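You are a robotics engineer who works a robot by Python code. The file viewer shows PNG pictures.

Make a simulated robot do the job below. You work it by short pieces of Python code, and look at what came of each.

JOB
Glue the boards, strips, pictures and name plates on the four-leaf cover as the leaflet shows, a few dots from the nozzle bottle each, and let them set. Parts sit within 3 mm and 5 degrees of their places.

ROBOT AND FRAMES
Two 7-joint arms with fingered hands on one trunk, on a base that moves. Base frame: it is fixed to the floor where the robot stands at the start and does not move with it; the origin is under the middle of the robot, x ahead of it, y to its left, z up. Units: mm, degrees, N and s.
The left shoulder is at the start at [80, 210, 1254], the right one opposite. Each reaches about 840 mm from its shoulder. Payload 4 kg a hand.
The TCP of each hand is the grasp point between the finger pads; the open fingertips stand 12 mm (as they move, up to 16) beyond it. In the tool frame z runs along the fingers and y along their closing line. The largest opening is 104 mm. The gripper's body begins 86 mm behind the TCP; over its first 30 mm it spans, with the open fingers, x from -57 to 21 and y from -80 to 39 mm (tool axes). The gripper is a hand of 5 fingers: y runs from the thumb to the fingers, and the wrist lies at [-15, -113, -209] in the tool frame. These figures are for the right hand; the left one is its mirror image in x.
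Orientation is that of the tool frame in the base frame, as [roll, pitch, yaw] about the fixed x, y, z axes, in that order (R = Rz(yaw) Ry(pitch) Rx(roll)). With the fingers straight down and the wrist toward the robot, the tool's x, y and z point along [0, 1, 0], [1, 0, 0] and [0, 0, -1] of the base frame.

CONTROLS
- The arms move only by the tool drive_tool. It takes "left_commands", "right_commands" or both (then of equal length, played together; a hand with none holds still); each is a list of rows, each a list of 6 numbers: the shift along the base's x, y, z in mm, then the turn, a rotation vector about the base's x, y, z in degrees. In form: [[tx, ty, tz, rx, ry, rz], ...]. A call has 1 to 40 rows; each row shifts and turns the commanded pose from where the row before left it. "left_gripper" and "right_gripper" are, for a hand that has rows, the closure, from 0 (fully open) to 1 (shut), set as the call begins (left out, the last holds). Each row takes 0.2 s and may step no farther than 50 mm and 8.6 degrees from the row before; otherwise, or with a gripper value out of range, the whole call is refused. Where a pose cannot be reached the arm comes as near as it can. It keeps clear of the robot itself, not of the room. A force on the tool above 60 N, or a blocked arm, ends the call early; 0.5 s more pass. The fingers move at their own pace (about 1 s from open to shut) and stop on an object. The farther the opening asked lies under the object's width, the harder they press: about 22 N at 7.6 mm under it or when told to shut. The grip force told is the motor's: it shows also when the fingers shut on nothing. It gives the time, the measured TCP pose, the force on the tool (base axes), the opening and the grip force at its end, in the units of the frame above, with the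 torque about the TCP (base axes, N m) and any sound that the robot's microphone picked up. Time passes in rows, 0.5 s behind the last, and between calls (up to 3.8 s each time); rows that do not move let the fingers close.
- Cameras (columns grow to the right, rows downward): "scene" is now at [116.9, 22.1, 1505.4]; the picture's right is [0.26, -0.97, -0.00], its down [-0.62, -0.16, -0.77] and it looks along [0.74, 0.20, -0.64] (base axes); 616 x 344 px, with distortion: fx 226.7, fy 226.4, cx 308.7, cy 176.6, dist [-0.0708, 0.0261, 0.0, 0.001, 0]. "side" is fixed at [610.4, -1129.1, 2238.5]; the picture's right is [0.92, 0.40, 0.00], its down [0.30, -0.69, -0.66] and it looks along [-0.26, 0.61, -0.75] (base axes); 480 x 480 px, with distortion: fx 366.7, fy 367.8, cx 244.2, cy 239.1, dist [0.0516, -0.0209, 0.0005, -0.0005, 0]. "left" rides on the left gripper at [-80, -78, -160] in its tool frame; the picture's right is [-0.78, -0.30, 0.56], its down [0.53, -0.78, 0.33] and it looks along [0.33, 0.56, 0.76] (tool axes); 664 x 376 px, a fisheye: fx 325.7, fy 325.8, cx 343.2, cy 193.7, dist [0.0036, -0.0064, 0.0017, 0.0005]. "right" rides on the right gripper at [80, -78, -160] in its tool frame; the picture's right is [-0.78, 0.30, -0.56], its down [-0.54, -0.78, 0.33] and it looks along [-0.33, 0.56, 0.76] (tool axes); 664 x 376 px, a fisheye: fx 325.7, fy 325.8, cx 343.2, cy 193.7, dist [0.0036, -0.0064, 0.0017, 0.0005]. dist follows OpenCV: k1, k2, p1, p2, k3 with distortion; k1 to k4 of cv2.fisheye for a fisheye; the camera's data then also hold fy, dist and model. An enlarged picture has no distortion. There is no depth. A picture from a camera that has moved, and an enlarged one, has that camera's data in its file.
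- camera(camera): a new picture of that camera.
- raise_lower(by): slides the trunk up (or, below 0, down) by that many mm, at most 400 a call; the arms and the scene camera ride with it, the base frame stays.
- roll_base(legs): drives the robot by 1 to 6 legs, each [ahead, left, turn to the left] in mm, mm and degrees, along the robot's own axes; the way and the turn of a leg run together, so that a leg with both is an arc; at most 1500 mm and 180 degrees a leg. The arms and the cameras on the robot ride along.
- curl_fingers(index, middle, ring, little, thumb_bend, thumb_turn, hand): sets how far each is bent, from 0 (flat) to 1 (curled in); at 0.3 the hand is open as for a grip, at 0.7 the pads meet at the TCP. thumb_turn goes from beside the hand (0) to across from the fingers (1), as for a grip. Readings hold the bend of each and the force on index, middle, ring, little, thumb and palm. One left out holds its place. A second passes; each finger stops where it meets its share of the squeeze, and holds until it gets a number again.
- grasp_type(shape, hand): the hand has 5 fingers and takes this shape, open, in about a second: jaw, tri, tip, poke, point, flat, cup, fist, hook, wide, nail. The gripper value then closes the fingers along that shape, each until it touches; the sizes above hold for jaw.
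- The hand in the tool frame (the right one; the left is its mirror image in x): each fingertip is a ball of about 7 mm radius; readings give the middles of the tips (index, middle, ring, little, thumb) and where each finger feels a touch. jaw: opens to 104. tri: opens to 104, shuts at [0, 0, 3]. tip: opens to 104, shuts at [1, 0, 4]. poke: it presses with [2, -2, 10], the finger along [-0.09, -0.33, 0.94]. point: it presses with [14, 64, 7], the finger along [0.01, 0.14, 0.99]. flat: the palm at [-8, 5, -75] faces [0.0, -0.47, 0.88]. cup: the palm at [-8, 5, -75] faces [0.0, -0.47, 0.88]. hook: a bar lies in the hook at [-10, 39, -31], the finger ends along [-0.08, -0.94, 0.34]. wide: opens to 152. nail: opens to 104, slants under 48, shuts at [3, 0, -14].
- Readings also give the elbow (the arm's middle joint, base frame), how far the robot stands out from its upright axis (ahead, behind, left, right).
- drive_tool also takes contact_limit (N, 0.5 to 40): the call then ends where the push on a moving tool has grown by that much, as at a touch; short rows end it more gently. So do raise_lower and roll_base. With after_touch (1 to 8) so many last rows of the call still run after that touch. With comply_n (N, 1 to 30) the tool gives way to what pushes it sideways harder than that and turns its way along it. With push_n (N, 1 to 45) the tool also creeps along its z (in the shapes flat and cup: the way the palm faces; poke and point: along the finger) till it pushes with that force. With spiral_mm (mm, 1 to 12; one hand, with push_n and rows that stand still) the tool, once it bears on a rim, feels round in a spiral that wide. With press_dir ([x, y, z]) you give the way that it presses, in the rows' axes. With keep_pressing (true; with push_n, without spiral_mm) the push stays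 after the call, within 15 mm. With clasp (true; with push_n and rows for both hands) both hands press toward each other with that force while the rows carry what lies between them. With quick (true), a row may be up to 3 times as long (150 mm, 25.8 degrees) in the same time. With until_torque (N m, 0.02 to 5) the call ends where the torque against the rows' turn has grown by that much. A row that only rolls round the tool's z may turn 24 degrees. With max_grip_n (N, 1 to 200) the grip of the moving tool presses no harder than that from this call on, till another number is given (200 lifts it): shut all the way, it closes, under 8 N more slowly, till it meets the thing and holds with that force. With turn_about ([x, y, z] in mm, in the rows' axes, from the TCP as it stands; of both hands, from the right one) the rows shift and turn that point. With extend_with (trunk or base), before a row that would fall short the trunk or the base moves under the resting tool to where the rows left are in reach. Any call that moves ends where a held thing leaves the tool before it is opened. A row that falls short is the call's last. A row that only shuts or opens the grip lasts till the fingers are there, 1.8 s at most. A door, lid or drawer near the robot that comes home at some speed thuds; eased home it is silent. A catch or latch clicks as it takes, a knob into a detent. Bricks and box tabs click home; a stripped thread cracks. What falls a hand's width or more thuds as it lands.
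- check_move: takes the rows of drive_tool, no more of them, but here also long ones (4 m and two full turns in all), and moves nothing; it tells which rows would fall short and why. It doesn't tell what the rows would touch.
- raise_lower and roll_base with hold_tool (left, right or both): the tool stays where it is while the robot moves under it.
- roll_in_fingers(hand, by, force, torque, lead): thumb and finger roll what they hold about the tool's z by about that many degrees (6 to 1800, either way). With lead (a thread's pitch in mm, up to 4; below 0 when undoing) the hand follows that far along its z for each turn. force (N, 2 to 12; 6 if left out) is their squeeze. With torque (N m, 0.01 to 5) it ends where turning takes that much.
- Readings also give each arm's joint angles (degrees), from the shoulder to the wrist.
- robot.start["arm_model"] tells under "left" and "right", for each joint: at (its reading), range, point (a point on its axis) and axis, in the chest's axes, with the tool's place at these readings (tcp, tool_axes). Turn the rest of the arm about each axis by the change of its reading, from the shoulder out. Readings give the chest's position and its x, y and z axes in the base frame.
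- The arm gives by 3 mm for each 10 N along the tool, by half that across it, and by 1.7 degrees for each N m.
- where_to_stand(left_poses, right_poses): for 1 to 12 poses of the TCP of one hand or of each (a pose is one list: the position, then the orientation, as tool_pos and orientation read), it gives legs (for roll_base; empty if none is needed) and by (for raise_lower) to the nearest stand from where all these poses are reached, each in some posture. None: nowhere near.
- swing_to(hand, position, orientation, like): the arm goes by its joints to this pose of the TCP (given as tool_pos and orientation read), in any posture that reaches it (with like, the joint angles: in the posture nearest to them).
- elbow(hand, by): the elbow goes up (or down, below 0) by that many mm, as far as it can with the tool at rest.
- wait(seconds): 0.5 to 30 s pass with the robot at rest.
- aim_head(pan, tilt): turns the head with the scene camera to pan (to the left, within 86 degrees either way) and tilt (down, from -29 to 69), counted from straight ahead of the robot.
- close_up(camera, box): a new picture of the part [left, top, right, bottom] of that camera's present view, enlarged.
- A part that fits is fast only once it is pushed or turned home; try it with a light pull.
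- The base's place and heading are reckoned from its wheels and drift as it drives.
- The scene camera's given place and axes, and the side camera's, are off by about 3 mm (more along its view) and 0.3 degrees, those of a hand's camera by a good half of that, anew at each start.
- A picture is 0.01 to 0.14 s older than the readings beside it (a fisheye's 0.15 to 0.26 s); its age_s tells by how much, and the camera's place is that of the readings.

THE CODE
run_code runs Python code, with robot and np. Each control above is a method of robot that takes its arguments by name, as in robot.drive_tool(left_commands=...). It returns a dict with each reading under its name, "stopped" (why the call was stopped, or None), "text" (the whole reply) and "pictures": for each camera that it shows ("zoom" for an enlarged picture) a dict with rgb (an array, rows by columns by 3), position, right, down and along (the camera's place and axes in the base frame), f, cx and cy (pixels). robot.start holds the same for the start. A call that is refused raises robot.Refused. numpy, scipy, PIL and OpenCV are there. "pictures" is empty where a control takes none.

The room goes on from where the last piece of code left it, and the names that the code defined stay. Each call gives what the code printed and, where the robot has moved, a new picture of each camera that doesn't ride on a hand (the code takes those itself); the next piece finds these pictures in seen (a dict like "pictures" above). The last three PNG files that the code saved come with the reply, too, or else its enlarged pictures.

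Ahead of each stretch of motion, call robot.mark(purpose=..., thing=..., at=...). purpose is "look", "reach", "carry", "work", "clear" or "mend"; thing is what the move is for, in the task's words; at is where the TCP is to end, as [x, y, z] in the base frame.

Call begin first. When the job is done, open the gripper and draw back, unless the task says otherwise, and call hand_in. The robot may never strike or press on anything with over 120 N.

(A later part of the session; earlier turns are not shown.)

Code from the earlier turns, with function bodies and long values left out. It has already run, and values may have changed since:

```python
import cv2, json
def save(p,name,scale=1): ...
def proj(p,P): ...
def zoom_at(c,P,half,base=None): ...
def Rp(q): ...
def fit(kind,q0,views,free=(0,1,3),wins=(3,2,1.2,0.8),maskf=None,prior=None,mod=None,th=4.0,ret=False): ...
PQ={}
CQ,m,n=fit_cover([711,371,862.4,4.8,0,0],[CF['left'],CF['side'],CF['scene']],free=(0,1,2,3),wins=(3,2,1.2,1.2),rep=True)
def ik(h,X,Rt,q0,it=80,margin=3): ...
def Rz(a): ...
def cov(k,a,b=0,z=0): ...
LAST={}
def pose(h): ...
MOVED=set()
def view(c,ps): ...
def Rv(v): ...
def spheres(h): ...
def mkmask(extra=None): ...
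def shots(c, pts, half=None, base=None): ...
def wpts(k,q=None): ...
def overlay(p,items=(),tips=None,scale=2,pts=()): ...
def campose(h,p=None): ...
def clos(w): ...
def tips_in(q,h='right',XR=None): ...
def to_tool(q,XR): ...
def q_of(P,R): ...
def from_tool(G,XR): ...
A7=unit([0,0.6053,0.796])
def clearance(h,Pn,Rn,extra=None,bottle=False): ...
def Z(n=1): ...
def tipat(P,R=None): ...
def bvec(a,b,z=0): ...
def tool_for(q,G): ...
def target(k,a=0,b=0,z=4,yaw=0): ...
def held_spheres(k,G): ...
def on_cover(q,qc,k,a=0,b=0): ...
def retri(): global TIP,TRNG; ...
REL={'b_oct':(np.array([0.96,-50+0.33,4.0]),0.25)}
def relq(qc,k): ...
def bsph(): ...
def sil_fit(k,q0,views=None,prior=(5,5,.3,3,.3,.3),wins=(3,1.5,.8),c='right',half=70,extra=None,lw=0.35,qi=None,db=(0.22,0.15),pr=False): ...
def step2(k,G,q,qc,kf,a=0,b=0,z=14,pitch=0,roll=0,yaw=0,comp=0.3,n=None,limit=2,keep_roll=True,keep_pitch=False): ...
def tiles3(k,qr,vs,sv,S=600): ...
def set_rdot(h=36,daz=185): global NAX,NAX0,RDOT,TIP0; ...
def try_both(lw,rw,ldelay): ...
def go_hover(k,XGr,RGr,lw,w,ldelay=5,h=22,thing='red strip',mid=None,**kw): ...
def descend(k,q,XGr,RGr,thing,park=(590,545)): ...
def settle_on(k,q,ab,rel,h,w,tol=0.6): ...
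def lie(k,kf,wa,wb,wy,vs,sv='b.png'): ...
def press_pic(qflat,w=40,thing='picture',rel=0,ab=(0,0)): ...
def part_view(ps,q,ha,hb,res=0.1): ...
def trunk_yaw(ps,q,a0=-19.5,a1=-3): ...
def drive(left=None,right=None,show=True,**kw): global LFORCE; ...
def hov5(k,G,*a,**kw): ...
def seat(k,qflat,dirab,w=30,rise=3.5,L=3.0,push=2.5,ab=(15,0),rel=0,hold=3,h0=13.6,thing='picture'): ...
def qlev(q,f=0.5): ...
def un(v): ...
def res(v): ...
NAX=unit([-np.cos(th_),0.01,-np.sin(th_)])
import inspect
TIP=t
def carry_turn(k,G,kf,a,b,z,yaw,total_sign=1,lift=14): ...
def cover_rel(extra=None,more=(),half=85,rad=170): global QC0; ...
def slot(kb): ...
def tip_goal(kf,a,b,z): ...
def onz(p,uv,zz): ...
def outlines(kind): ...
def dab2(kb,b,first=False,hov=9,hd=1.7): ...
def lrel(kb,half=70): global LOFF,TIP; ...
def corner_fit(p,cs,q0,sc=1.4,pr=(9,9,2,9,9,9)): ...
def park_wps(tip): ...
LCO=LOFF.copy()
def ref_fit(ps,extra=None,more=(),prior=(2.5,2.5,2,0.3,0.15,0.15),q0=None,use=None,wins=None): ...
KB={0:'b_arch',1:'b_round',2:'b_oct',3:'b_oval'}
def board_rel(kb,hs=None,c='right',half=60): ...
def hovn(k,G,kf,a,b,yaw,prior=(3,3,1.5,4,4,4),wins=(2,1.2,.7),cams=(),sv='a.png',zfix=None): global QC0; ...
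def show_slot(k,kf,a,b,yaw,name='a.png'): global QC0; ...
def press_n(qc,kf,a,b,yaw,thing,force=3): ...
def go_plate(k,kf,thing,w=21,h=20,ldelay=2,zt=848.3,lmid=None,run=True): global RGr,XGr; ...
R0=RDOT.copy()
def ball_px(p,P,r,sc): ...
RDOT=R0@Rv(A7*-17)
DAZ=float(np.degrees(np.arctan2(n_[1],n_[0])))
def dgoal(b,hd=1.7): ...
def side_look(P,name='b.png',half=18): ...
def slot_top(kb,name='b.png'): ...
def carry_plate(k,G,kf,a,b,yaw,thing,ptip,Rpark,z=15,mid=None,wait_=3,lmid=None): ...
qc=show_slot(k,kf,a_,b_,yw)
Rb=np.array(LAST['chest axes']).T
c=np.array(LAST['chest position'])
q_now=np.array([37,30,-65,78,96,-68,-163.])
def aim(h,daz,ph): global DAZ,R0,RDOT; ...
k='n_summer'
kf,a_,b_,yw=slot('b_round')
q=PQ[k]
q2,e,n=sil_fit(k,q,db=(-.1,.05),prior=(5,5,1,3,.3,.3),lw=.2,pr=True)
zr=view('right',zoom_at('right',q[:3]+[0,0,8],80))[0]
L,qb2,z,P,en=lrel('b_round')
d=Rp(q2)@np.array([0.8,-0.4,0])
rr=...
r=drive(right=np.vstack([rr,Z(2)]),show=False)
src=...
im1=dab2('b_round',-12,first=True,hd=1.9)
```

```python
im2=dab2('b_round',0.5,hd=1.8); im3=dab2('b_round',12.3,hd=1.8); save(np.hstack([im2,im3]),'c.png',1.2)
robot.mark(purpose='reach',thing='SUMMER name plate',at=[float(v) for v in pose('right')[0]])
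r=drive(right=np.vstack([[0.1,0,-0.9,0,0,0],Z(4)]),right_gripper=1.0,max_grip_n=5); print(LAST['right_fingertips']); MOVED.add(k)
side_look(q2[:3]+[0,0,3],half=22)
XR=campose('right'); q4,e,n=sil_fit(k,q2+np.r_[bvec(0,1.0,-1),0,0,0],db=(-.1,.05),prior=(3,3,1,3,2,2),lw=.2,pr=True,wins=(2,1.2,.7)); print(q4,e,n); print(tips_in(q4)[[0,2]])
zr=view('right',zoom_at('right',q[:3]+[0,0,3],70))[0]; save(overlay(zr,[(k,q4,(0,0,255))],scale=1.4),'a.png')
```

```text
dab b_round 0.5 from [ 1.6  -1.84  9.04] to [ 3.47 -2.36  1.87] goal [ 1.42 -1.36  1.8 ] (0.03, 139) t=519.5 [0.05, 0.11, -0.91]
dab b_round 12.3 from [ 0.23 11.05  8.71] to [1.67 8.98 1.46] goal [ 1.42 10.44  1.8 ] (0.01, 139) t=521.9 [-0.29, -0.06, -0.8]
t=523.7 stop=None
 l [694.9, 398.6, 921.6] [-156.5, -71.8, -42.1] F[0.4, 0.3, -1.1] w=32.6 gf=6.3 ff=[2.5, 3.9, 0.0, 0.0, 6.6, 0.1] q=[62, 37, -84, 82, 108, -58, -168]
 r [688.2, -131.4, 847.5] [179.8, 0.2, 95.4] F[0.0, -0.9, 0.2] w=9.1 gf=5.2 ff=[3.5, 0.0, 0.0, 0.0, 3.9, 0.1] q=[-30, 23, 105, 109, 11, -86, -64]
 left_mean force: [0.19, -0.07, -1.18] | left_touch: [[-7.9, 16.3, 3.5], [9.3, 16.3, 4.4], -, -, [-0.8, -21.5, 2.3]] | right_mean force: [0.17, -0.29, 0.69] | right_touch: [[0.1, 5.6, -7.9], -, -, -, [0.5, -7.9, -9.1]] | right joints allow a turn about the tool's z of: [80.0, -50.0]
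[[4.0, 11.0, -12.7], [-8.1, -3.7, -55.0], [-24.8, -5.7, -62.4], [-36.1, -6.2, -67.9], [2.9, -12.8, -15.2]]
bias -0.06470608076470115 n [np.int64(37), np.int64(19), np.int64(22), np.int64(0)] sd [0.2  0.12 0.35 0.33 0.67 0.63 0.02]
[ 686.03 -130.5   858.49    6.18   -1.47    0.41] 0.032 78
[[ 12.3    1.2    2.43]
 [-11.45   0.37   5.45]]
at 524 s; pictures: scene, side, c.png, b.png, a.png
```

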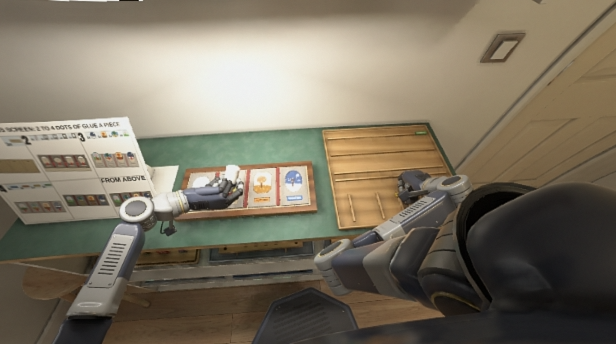

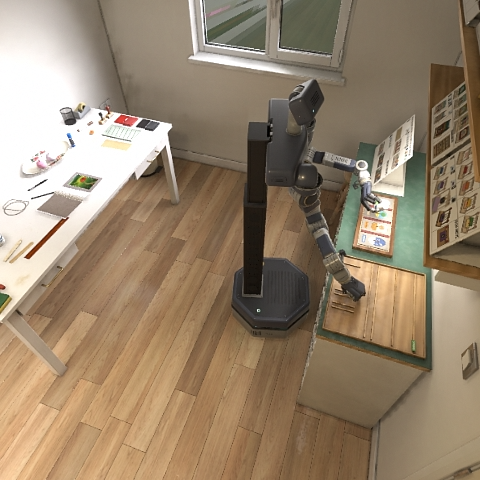

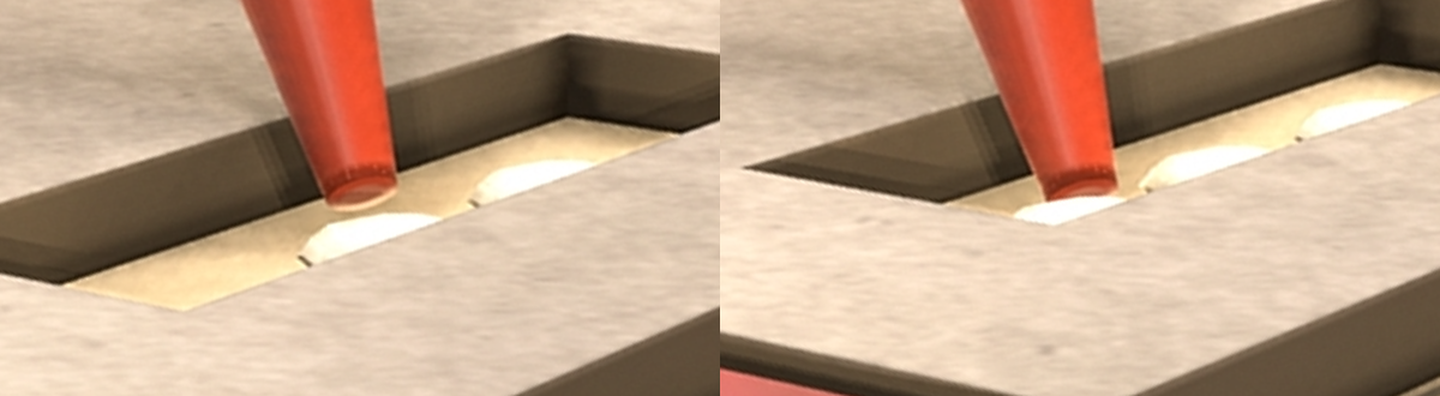

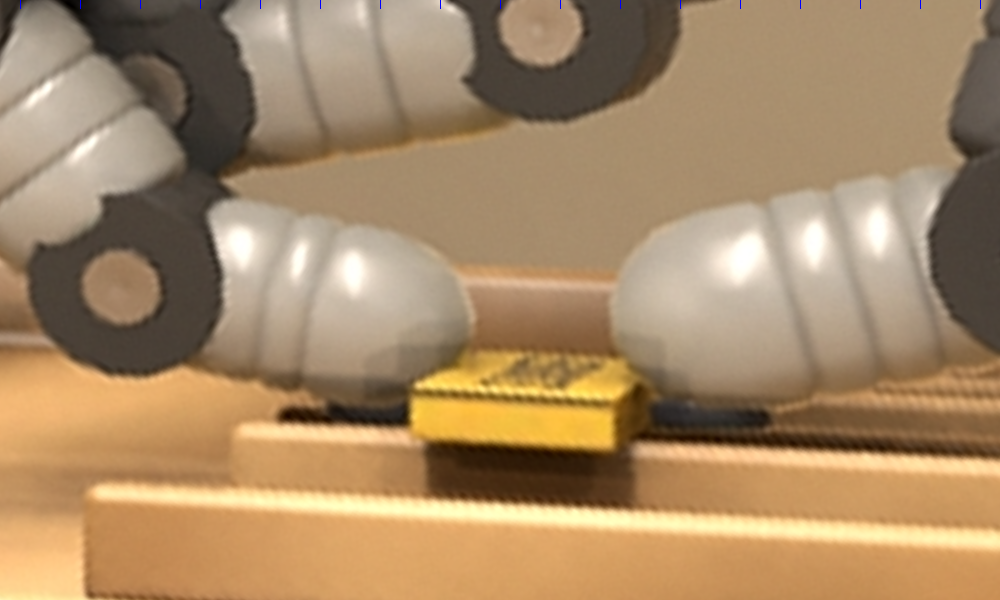

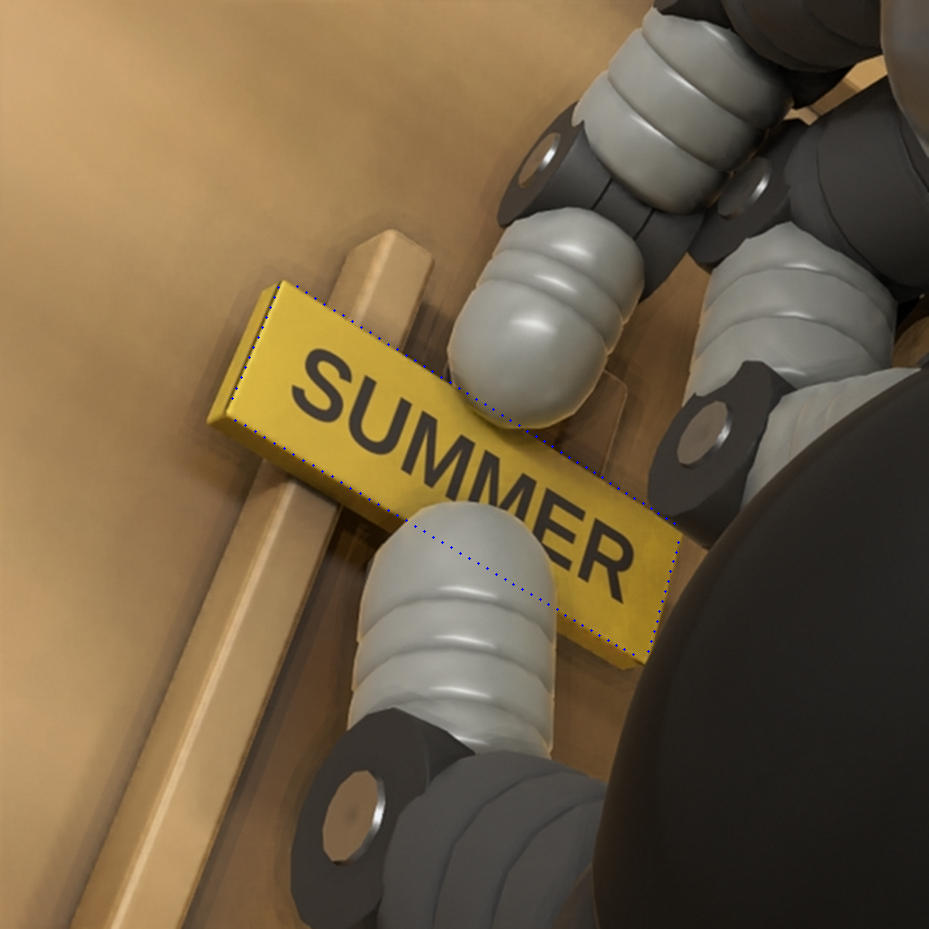

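```python
q4[2]=857.6; q4[:2]+=np.array([0.45,-0.45]); q4[4:]=0; G=to_tool(q4,XR)
XT,RT=tool_for(target(kf,a_,b_,8,yw),G); SR=spheres('right'); SRw=SR[:,:3]@RT.T+XT
def park_gap(ptip,Rk,SRw):
    SL=np.vstack([spheres('left'),bsph()]); Xl=np.array(ptip)-Rk@TIP; W=SL[:,:3]@Rk.T+Xl
    return (np.linalg.norm(W[:,None]-SRw[None],axis=2)-SL[:,3][:,None]-SR[:,3][None]).min()
Rb=np.array(LAST['chest axes']).T; c=np.array(LAST['chest position']); q_now=np.array(LAST['left_joint angles'])
for ptip,dz in (((480,610,1005),0),((500,610,1005),20),((520,600,1005),40),((500,700,1005),40),((480,690,1005),55)):
    Rk=Rz(dz)@R0@Rv(A7*-85); qq_,e=ik('left',Rb.T@(np.array(ptip)-Rk@TIP-c),Rb.T@Rk,q_now,it=80,margin=1)
    print(ptip,dz,round(park_gap(ptip,Rk,SRw)),round(park_gap(ptip,Rk,SRw+bvec(0,100,0))),qq_.round(),round(e,1),clearance('left',[np.array(ptip)-Rk@TIP],[Rk],bsph()))
```

```text
(480, 610, 1005) 0 84 -8 [  77.   64.  -79.   64.  134.  -91. -109.] 0.0 {}
(500, 610, 1005) 20 103 7 [ 88.  59. -79.  77. 128. -73. -99.] 0.1 {}
(520, 600, 1005) 40 103 20 [101.  53. -85.  93. 115. -52. -84.] 0.0 {}
(500, 700, 1005) 40 203 107 [ 92.  60. -76.  70. 127. -64. -97.] 0.0 {}
(480, 690, 1005) 55 200 109 [106.  48. -74.  87. 108. -57. -82.] 0.2 {}
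at 524 s; pictures: none, as the robot has not moved
```

```python
r=carry_plate(k,G,kf,a_,b_,yw,'SUMMER name plate',(500,615,1005),Rz(20)@R0@Rv(A7*-85),wait_=0); print(LAST['right_fingertips'])
QC0=None
def hov_plate(k,G,kf,a,b,yaw):
    # start the fit from several turns of the plate in the nails and keep the best
    global QC0
    XR=campose('right'); q0=from_tool(G,XR); (qc,e,n),ps=board_rel(KB[kf],held_spheres(k,G)); QC0=qc; vs=[view('right',zoom_at('right',q0[:3],62))]; C=[]
    for dy in(-3,0,3,6):
        for dr in(0,-6):
            qi=q_of(q0[:3],Rp(q0)@Rv([dr,0,dy]))
            try: q_,e,n=sil_fit(k,q0,views=vs,db=(-.1,.05),prior=(3,3,1,6,4,6),wins=(1.5,1,.6),lw=.15,qi=qi); C.append((n*(1-5*e),q_))
            except Exception: pass
    return hovn(k,to_tool(max(C,key=lambda c:c[0])[1],XR),kf,a,b,yaw,wins=(.8,.6),prior=(3,3,1,4,4,4))
G,q,qc=hov_plate(k,G,kf,a_,b_,yw); retri()
```

```text
15 {}
17 {'bench': (7, 0, 1), 'cover': (-9, 17, 0), 'tray': (-9, 0, 0)}
t=529.0 stop=None
 l [560.3, 657.3, 1003.9] [145.6, -16.0, 48.3] F[-0.4, -0.1, -0.8] w=32.9 gf=7.2 ff=[2.8, 3.5, 0.1, 0.1, 6.7, 0.0] q=[88, 60, -80, 77, 128, -72, -99]
 r [655.5, 410.0, 864.4] [179.7, -0.1, 94.5] F[-0.1, -0.1, 0.4] w=8.6 gf=4.7 ff=[3.9, 0.1, 0.0, 0.0, 3.8, 0.0] q=[-85, 76, 109, 74, -105, -35, 38]
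 left_mean force: [0.04, 0.22, -0.81] | left_touch: [[-8.2, 15.9, 2.5], [7.7, 16.0, 4.4], -, -, [0.7, -21.5, 2.2]] | right_mean force: [0.2, -0.05, -0.09] | right_touch: [[0.3, 6.3, -7.5], -, -, -, [-0.9, -7.5, -8.2]] | left joints allow a turn about the tool's z of: [100.0, -80.0] | right joints allow a turn about the tool's z of: [80.0, -10.0]
[[3.8, 9.9, -14.0], [-8.2, -3.5, -57.8], [-25.0, -4.6, -64.2], [-35.5, -5.9, -68.5], [2.3, -13.3, -15.6]]
cover [-0.23 -2.26  0.03 -0.14  0.02 -0.01] 0.02 178
 off [-0.05  2.31 12.93] [-6.95 -6.17  3.41] 0.024 85 shift [ 0.07 -0.23 -0.23] turn [-2.31 -0.53  0.09] tips [ 12.32  -0.5    3.05 -10.66  -0.73   6.92] tips over board [13.28 14.76]
retri [-68.08  -0.83 -28.64] 150.69635778071984 [0.1, 0.1] was [-67.84  -0.76 -27.67] 151.58598009686753
at 529 s; pictures: scene, side, a.png
```

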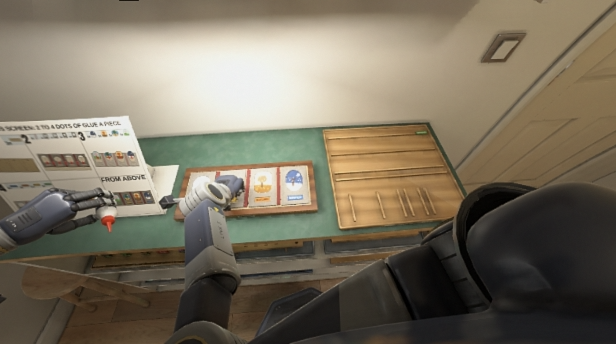

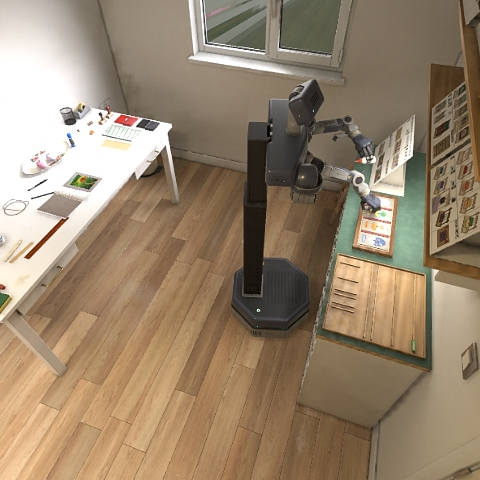

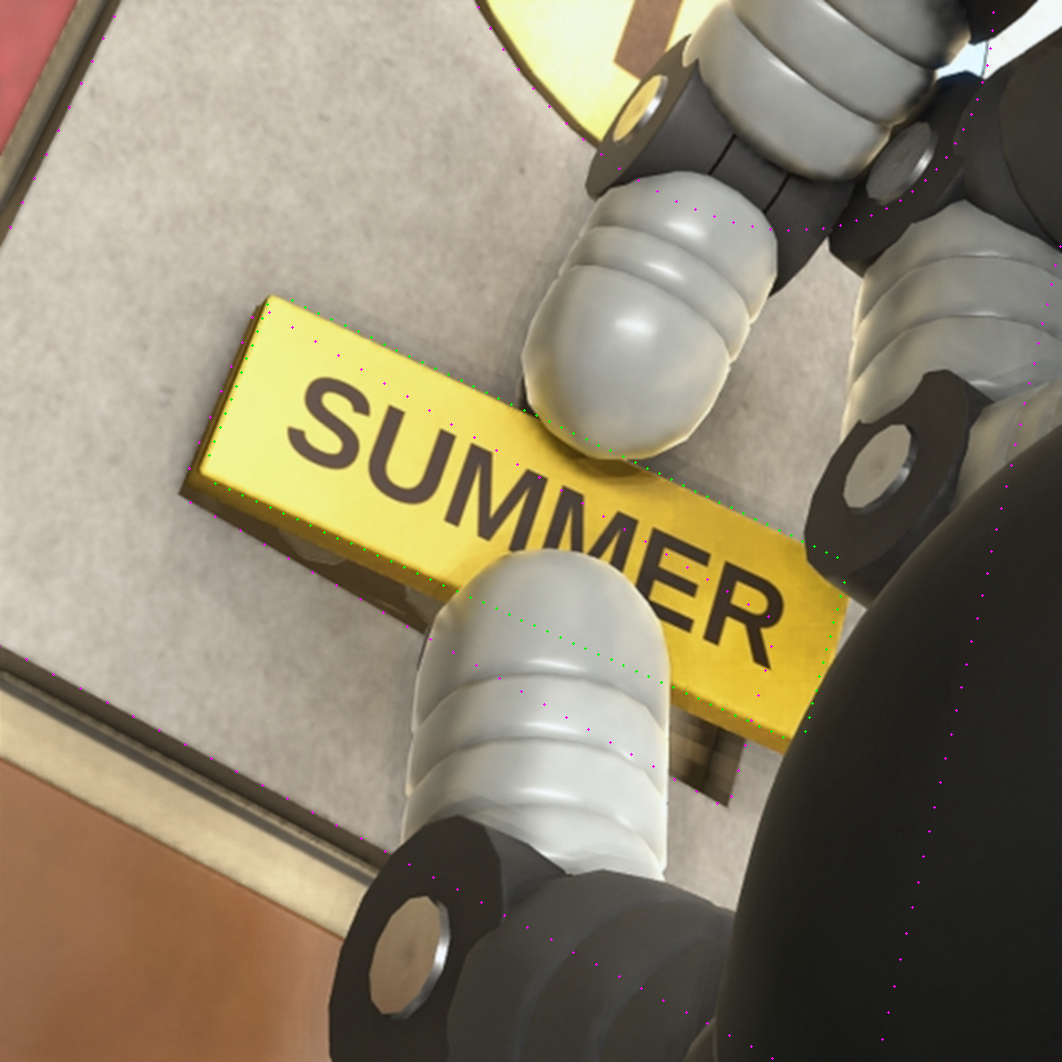

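```python
step2(k,G,q,qc,kf,a_+0.2,b_,z=8.6,yaw=yw-0.5,keep_roll=False,roll=-2,keep_pitch=True,limit=1.5,comp=0.2)
G,q,qc=hov_plate(k,G,kf,a_,b_,yw)
```

```text
cmd [ 0.17 -1.35 -4.57] [ 5.13  0.35 -3.64] got [ 0.96 -0.54 -3.63] [ 4.74  0.42 -3.44] F [-0.73, -0.09, 0.18] [[0.0, 5.5, -7.9], None, None, None, [-0.8, -8.5, -8.6]] t=530.6
cover [-1.59 -1.49  3.6  -0.13  0.73  0.01] 0.02 163
 off [1.08 0.8  7.06] [-3.09 -7.43  0.94] 0.041 85 shift [ 0.27 -0.48 -0.86] turn [-0.18 -0.22  0.16] tips [12.67 -2.04  1.04 -9.31 -0.07  4.3 ] tips over board [5.83 6.13]
at 531 s; pictures: scene, side, a.png
```

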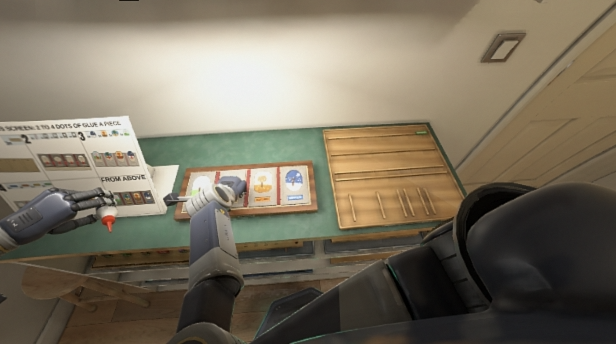

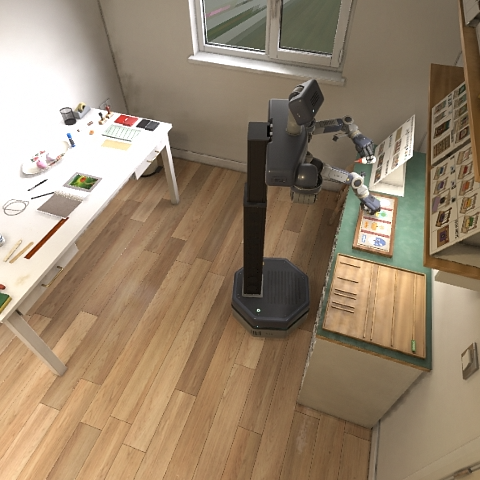

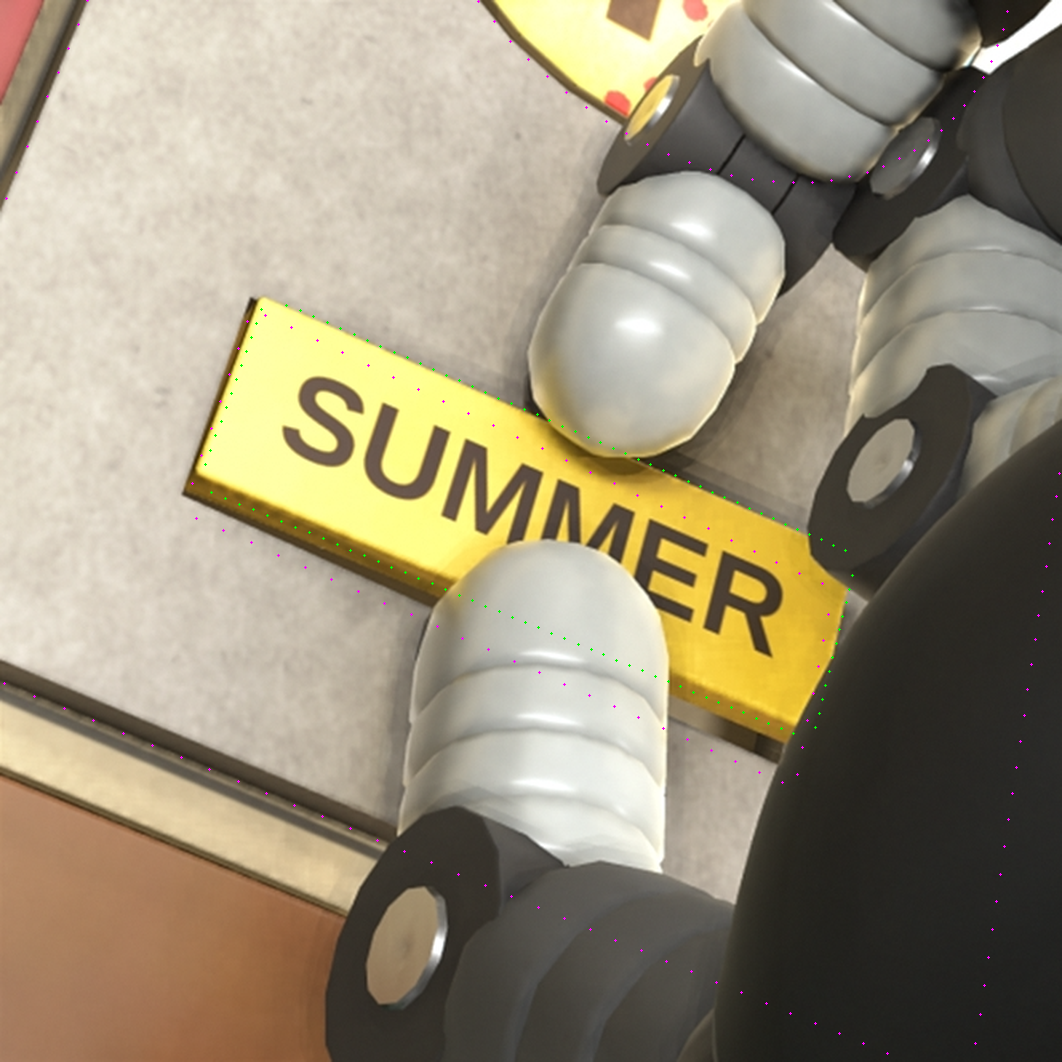

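```python
def board_rel(kb,hs=None,c='right',half=60):
    qb=relq(CQ,kb); W=wpts(kb,qb); W=W[((W-qb[:3])@Rp(qb))[:,0]<35]; ps=view(c,shots(c,W[::3],half)); mk=mkmask(hs); C=[]
    st=[(relq(QC0,kb)-qb)*[1,1,1,0,0,0]] if QC0 is not None else []
    for o0 in st+[np.array([x,y,z_,0,0,0]) for x,y,z_ in((0,0,0),(1.5,1.5,0),(1.5,-1.5,0),(-1.5,1.5,0),(-1.5,-1.5,0),(0,-3,2),(1,-1,1.5),(0,-2,-1))]:
        q2,e,n=fit(kb,qb+o0,[ps],free=(0,1,2,3),wins=(2.5,1.2,.8),prior=(3,3,3,.3,.1,.1),maskf=mk); q2,e,n=fit(kb,q2,[ps],free=range(6),wins=(.6,.5),prior=(1,1,1,.2,.08,.08),maskf=mk); C.append((n*(1-4*e),q2,e,n))
    _,q2,e,n=max(C,key=lambda c:c[0]); Rc=Rp(q2)@Rz(-REL[kb][1]); return (q_of(q2[:3]-Rc@REL[kb][0],Rc),e,n),ps
QC0=None; G,q,qc=hov_plate(k,G,kf,a_,b_,yw)
```

```text
cover [ 0.95 -1.85  0.59 -0.06  0.   -0.  ] 0.03 166
 off [-1.82  1.78 11.62] [-2.02 -6.72  1.28] 0.018 84 shift [ 0.19 -0.21 -0.39] turn [ 0.08  0.49 -0.19] tips [12.97 -2.42  0.05 -8.99 -0.26  3.3 ] tips over board [9.27 9.85]
at 531 s; pictures: a.png
```

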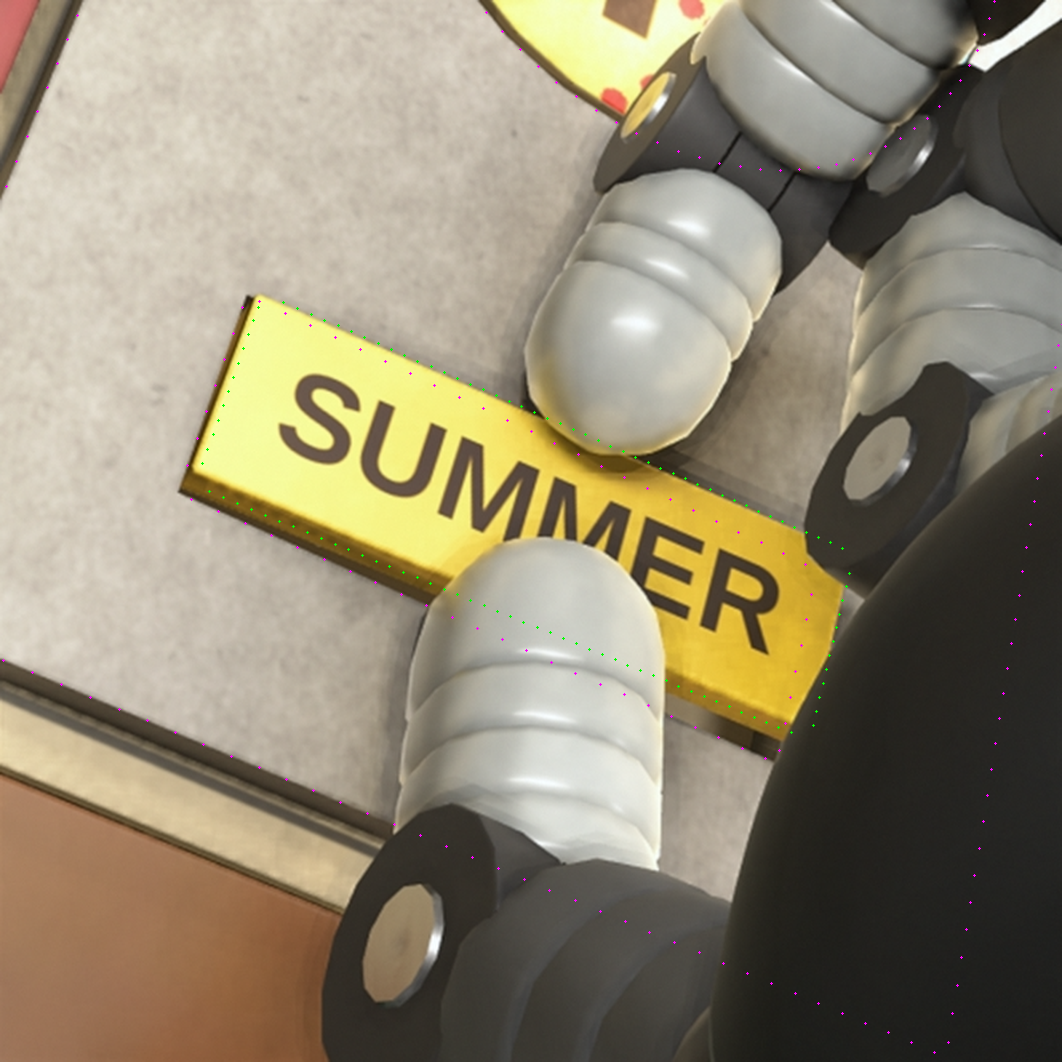

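```python
def hovz(k,G,kf,a,b,yaw,ht=5.0,sv='a.png'):
    global QC0
    XR=campose('right'); X,R=XR; q0=from_tool(G,XR); (qc,e,n),ps=board_rel(KB[kf],held_spheres(k,G)); QC0=qc; print('cover',relq(qc,KB[kf])-relq(CQ,KB[kf]),e,n)
    zr=view('right',zoom_at('right',q0[:3],62)); o=zr[0]['position']; tz=(np.array(LAST['right_fingertips'])[[0,4]]@R.T+X)[:,2]; zt=tz.mean()-ht
    q0[:3]=o+(q0[:3]-o)*(zt-o[2])/(q0[2]-o[2]); q0[4]=np.clip(q0[4],-2,2); C=[]
    for dy in(-2,0,2,4):
        for dr in(0,-5):
            try: q_,e,n=sil_fit(k,q0,views=[zr],db=(0,.15),prior=(3,3,.15,6,1,6),wins=(1.5,1,.6),lw=.15,qi=q_of(q0[:3],Rp(q0)@Rv([dr,0,dy]))); C.append((n*(1-5*e),q_,e,n))
            except Exception: pass
    _,q,e,n=max(C,key=lambda c:c[0]); d0,r0=on_cover(q,qc,kf,a,b); print(' off',d0,r0-[0,0,yaw],e,n,'tips',tips_in(q)[[0,2]].ravel(),'over board',tz-relq(qc,KB[kf])[2])
    save(overlay(zr[0],[(k,q,(0,255,0)),(KB[kf],relq(qc,KB[kf]),(255,0,255))],scale=1.6),sv); return to_tool(q,XR),q,qc
G,q,qc=hovz(k,G,kf,a_,b_,yw)
```

```text
cover [ 0.95 -1.85  0.59 -0.06  0.   -0.  ] 0.03 166
 off [-0.29  0.6   8.57] [-4.44 -2.13  0.12] 0.015 80 tips [ 11.56  -1.29   4.19 -10.63   0.42   5.72] over board [9.27 9.86]
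at 531 s; pictures: a.png
```

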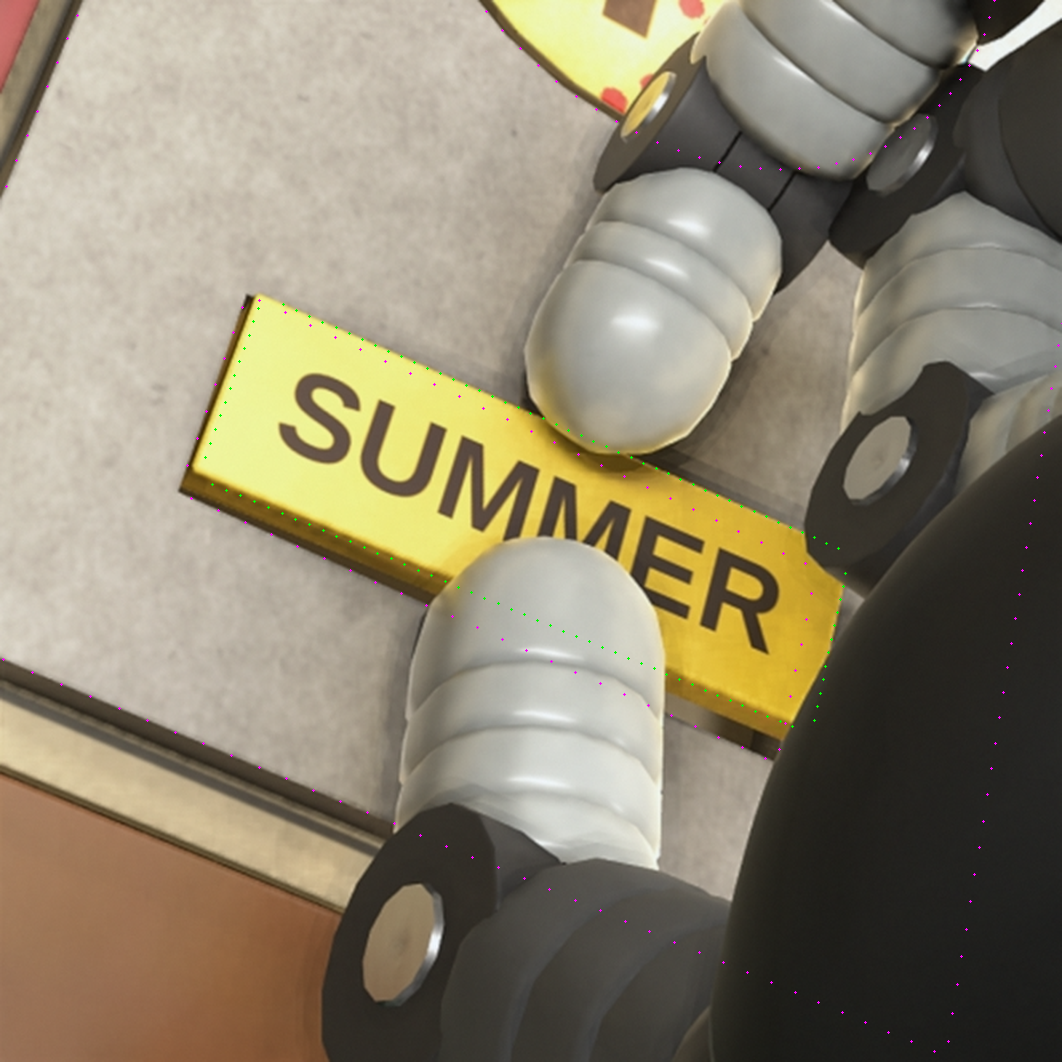

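```python
X,R=campose('right'); rr_=bvec(2,0,0); d=bvec(0.1,-0.2,-1.5)+np.cross(np.radians(rr_),X-q[:3])
r=drive(right=np.vstack([np.tile(np.r_[d,rr_]/2,(2,1)),Z(2)]),show=False); print(r['clock'],r['right_mean force'],r['right_touch'])
G,q,qc=hovz(k,G,kf,a_,b_,yw,sv='b.png'); d0,r0=on_cover(q,qc,kf,a_,b_)
if max(abs(d0[:2]))<0.95 and d0[2]<8.0:
    r=drive(right=Z(3),right_gripper=clos(20),show=False); print(r['clock'],r['right_grip_width'],r['right_mean force'],r['right_finger forces']); qc=show_slot(k,kf,a_,b_,yw)
```

```text
531.5 [-0.44, -0.36, 0.17] [[-1.7, 5.9, -8.4], None, None, None, [0.5, -7.9, -8.5]]
cover [ 0.39 -1.77  1.83 -0.13  0.   -0.  ] 0.02 171
 off [-0.01  0.51  7.31] [-3.51 -2.05  0.25] 0.007 79 tips [ 11.47  -1.38   4.23 -10.7    0.55   5.71] over board [8.02 8.59]
533.0 20.4 [-0.2, 0.0, -0.17] [0.1, 0.0, 0.0, 0.1, 0.0, 0.0]
at 533 s; pictures: scene, side, b.png, a.png
```

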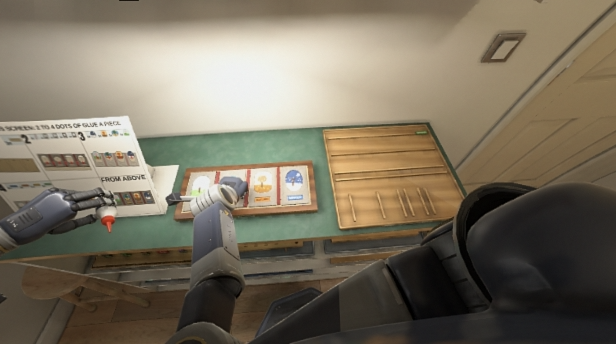

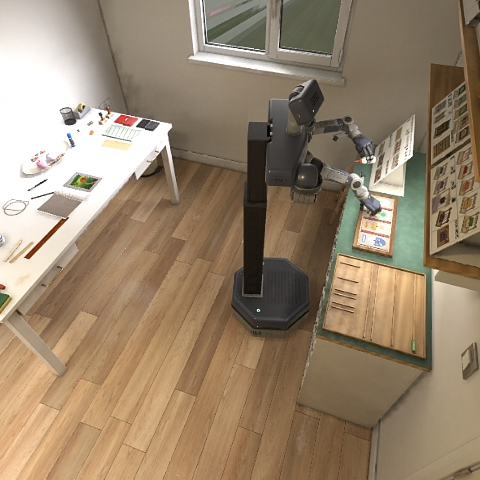

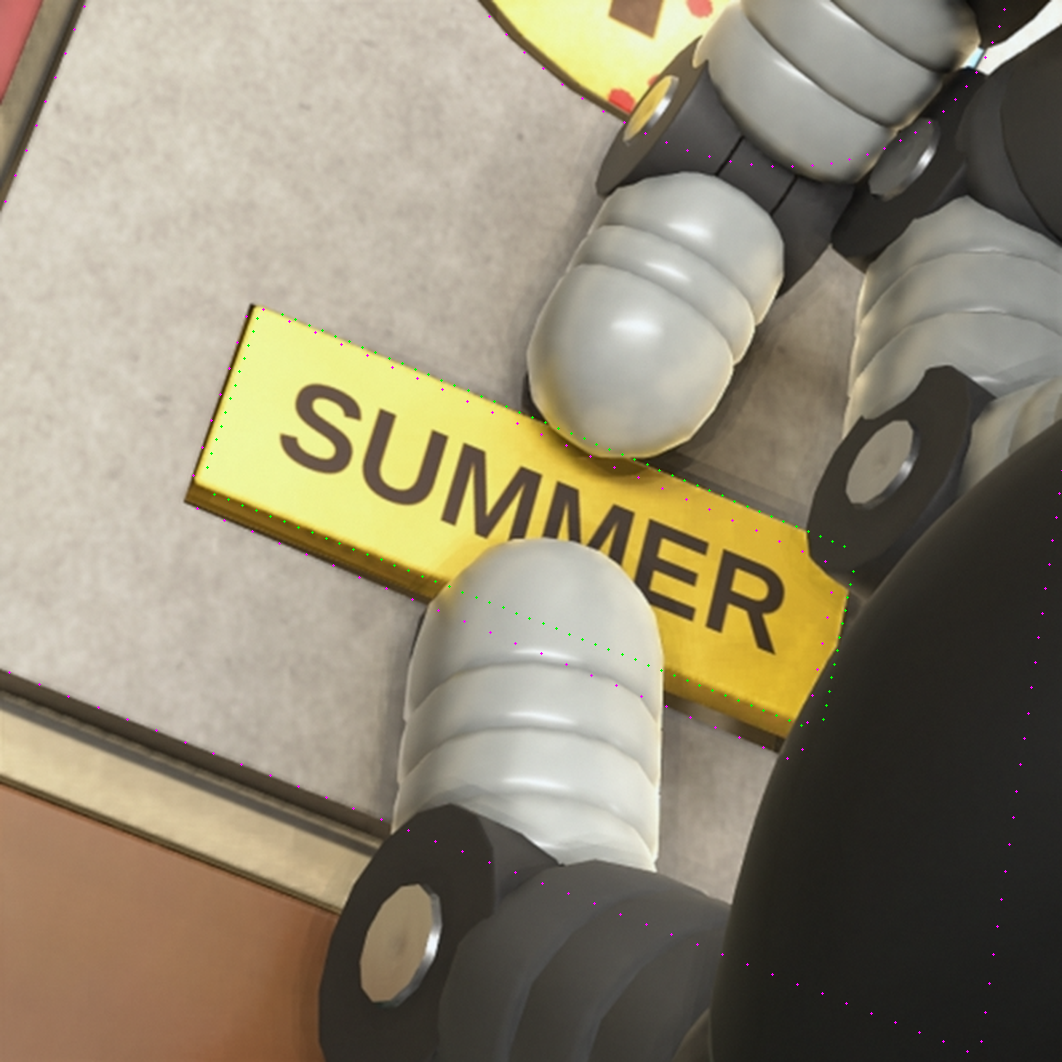

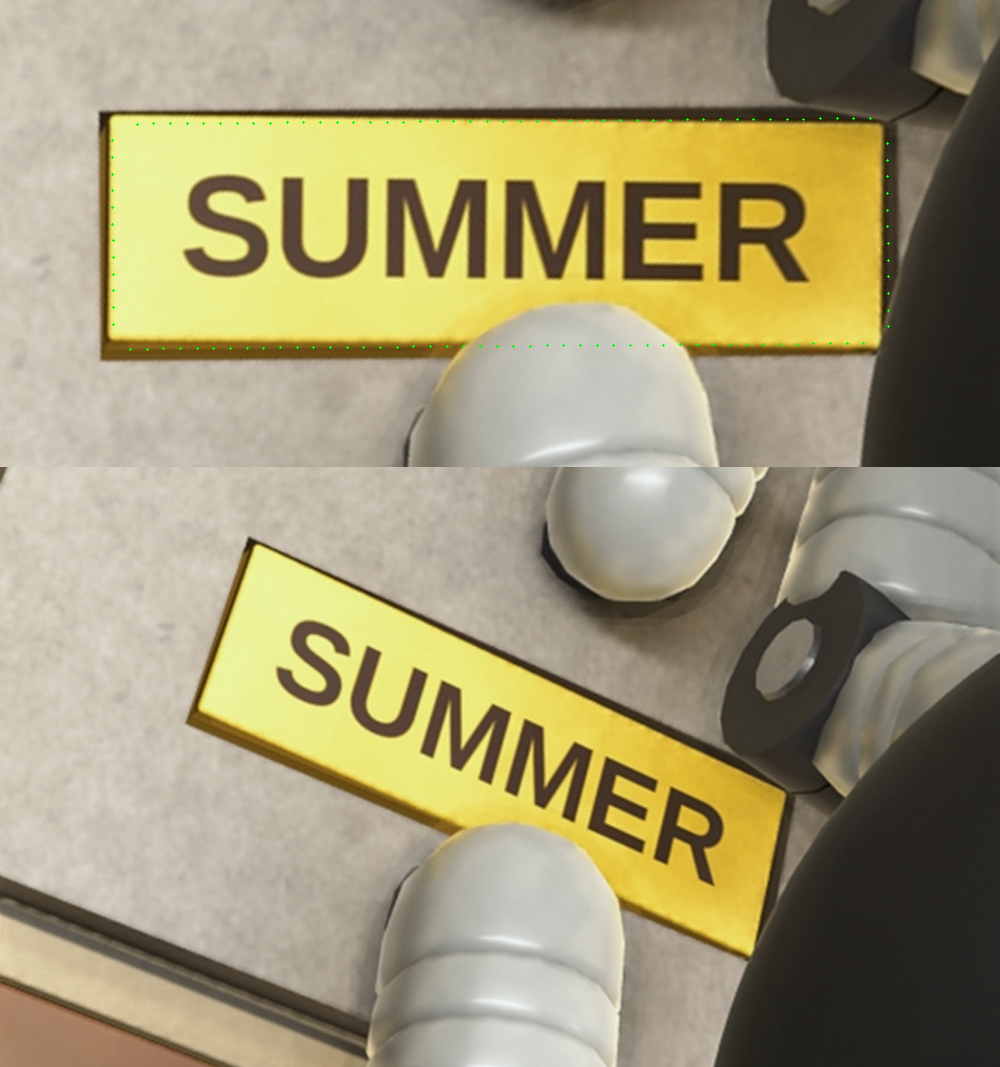

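```python
press_n(qc,kf,a_,b_,yw,'SUMMER name plate')
REL[k]=(np.array([a_+0.1,50+b_+0.3,4.]),yw-1.1)
qc=show_slot(k,kf,a_,b_,yw)
k='n_spring'; q=PQ[k]
zs_=view('scene',zoom_at('scene',q[:3],22))[0]; zd_=view('side',zoom_at('side',q[:3],22))[0]
def ticks(p,sc):
    im=overlay(p,[(k,q,(255,0,255))],scale=sc)
    for a in range(10,81,10):
        for zz,col in((-1,(0,0,255)),):
            uv=(proj(p,q[:3]+Rp(q)@[a,0,zz])[0]+.5)*sc; cv2.circle(im,(int(uv[0]),int(uv[1])),3,col,-1)
        uv=(proj(p,q[:3]+Rp(q)@[a,0,-18])[0]+.5)*sc; cv2.circle(im,(int(uv[0]),int(uv[1])),3,(255,0,0),-1)
    return im
save(ticks(zs_,1.8),'b.png'); save(ticks(zd_,1.8),'c.png')
```

```text
[-19.72  -2.49   0.63] [-7.15 -0.24  4.56]
press 537.0 None ['a touch in row 10; it went on from row 11'] [633.9, 406.6, 873.5]
at 537 s; pictures: scene, side, a.png, b.png, c.png
```

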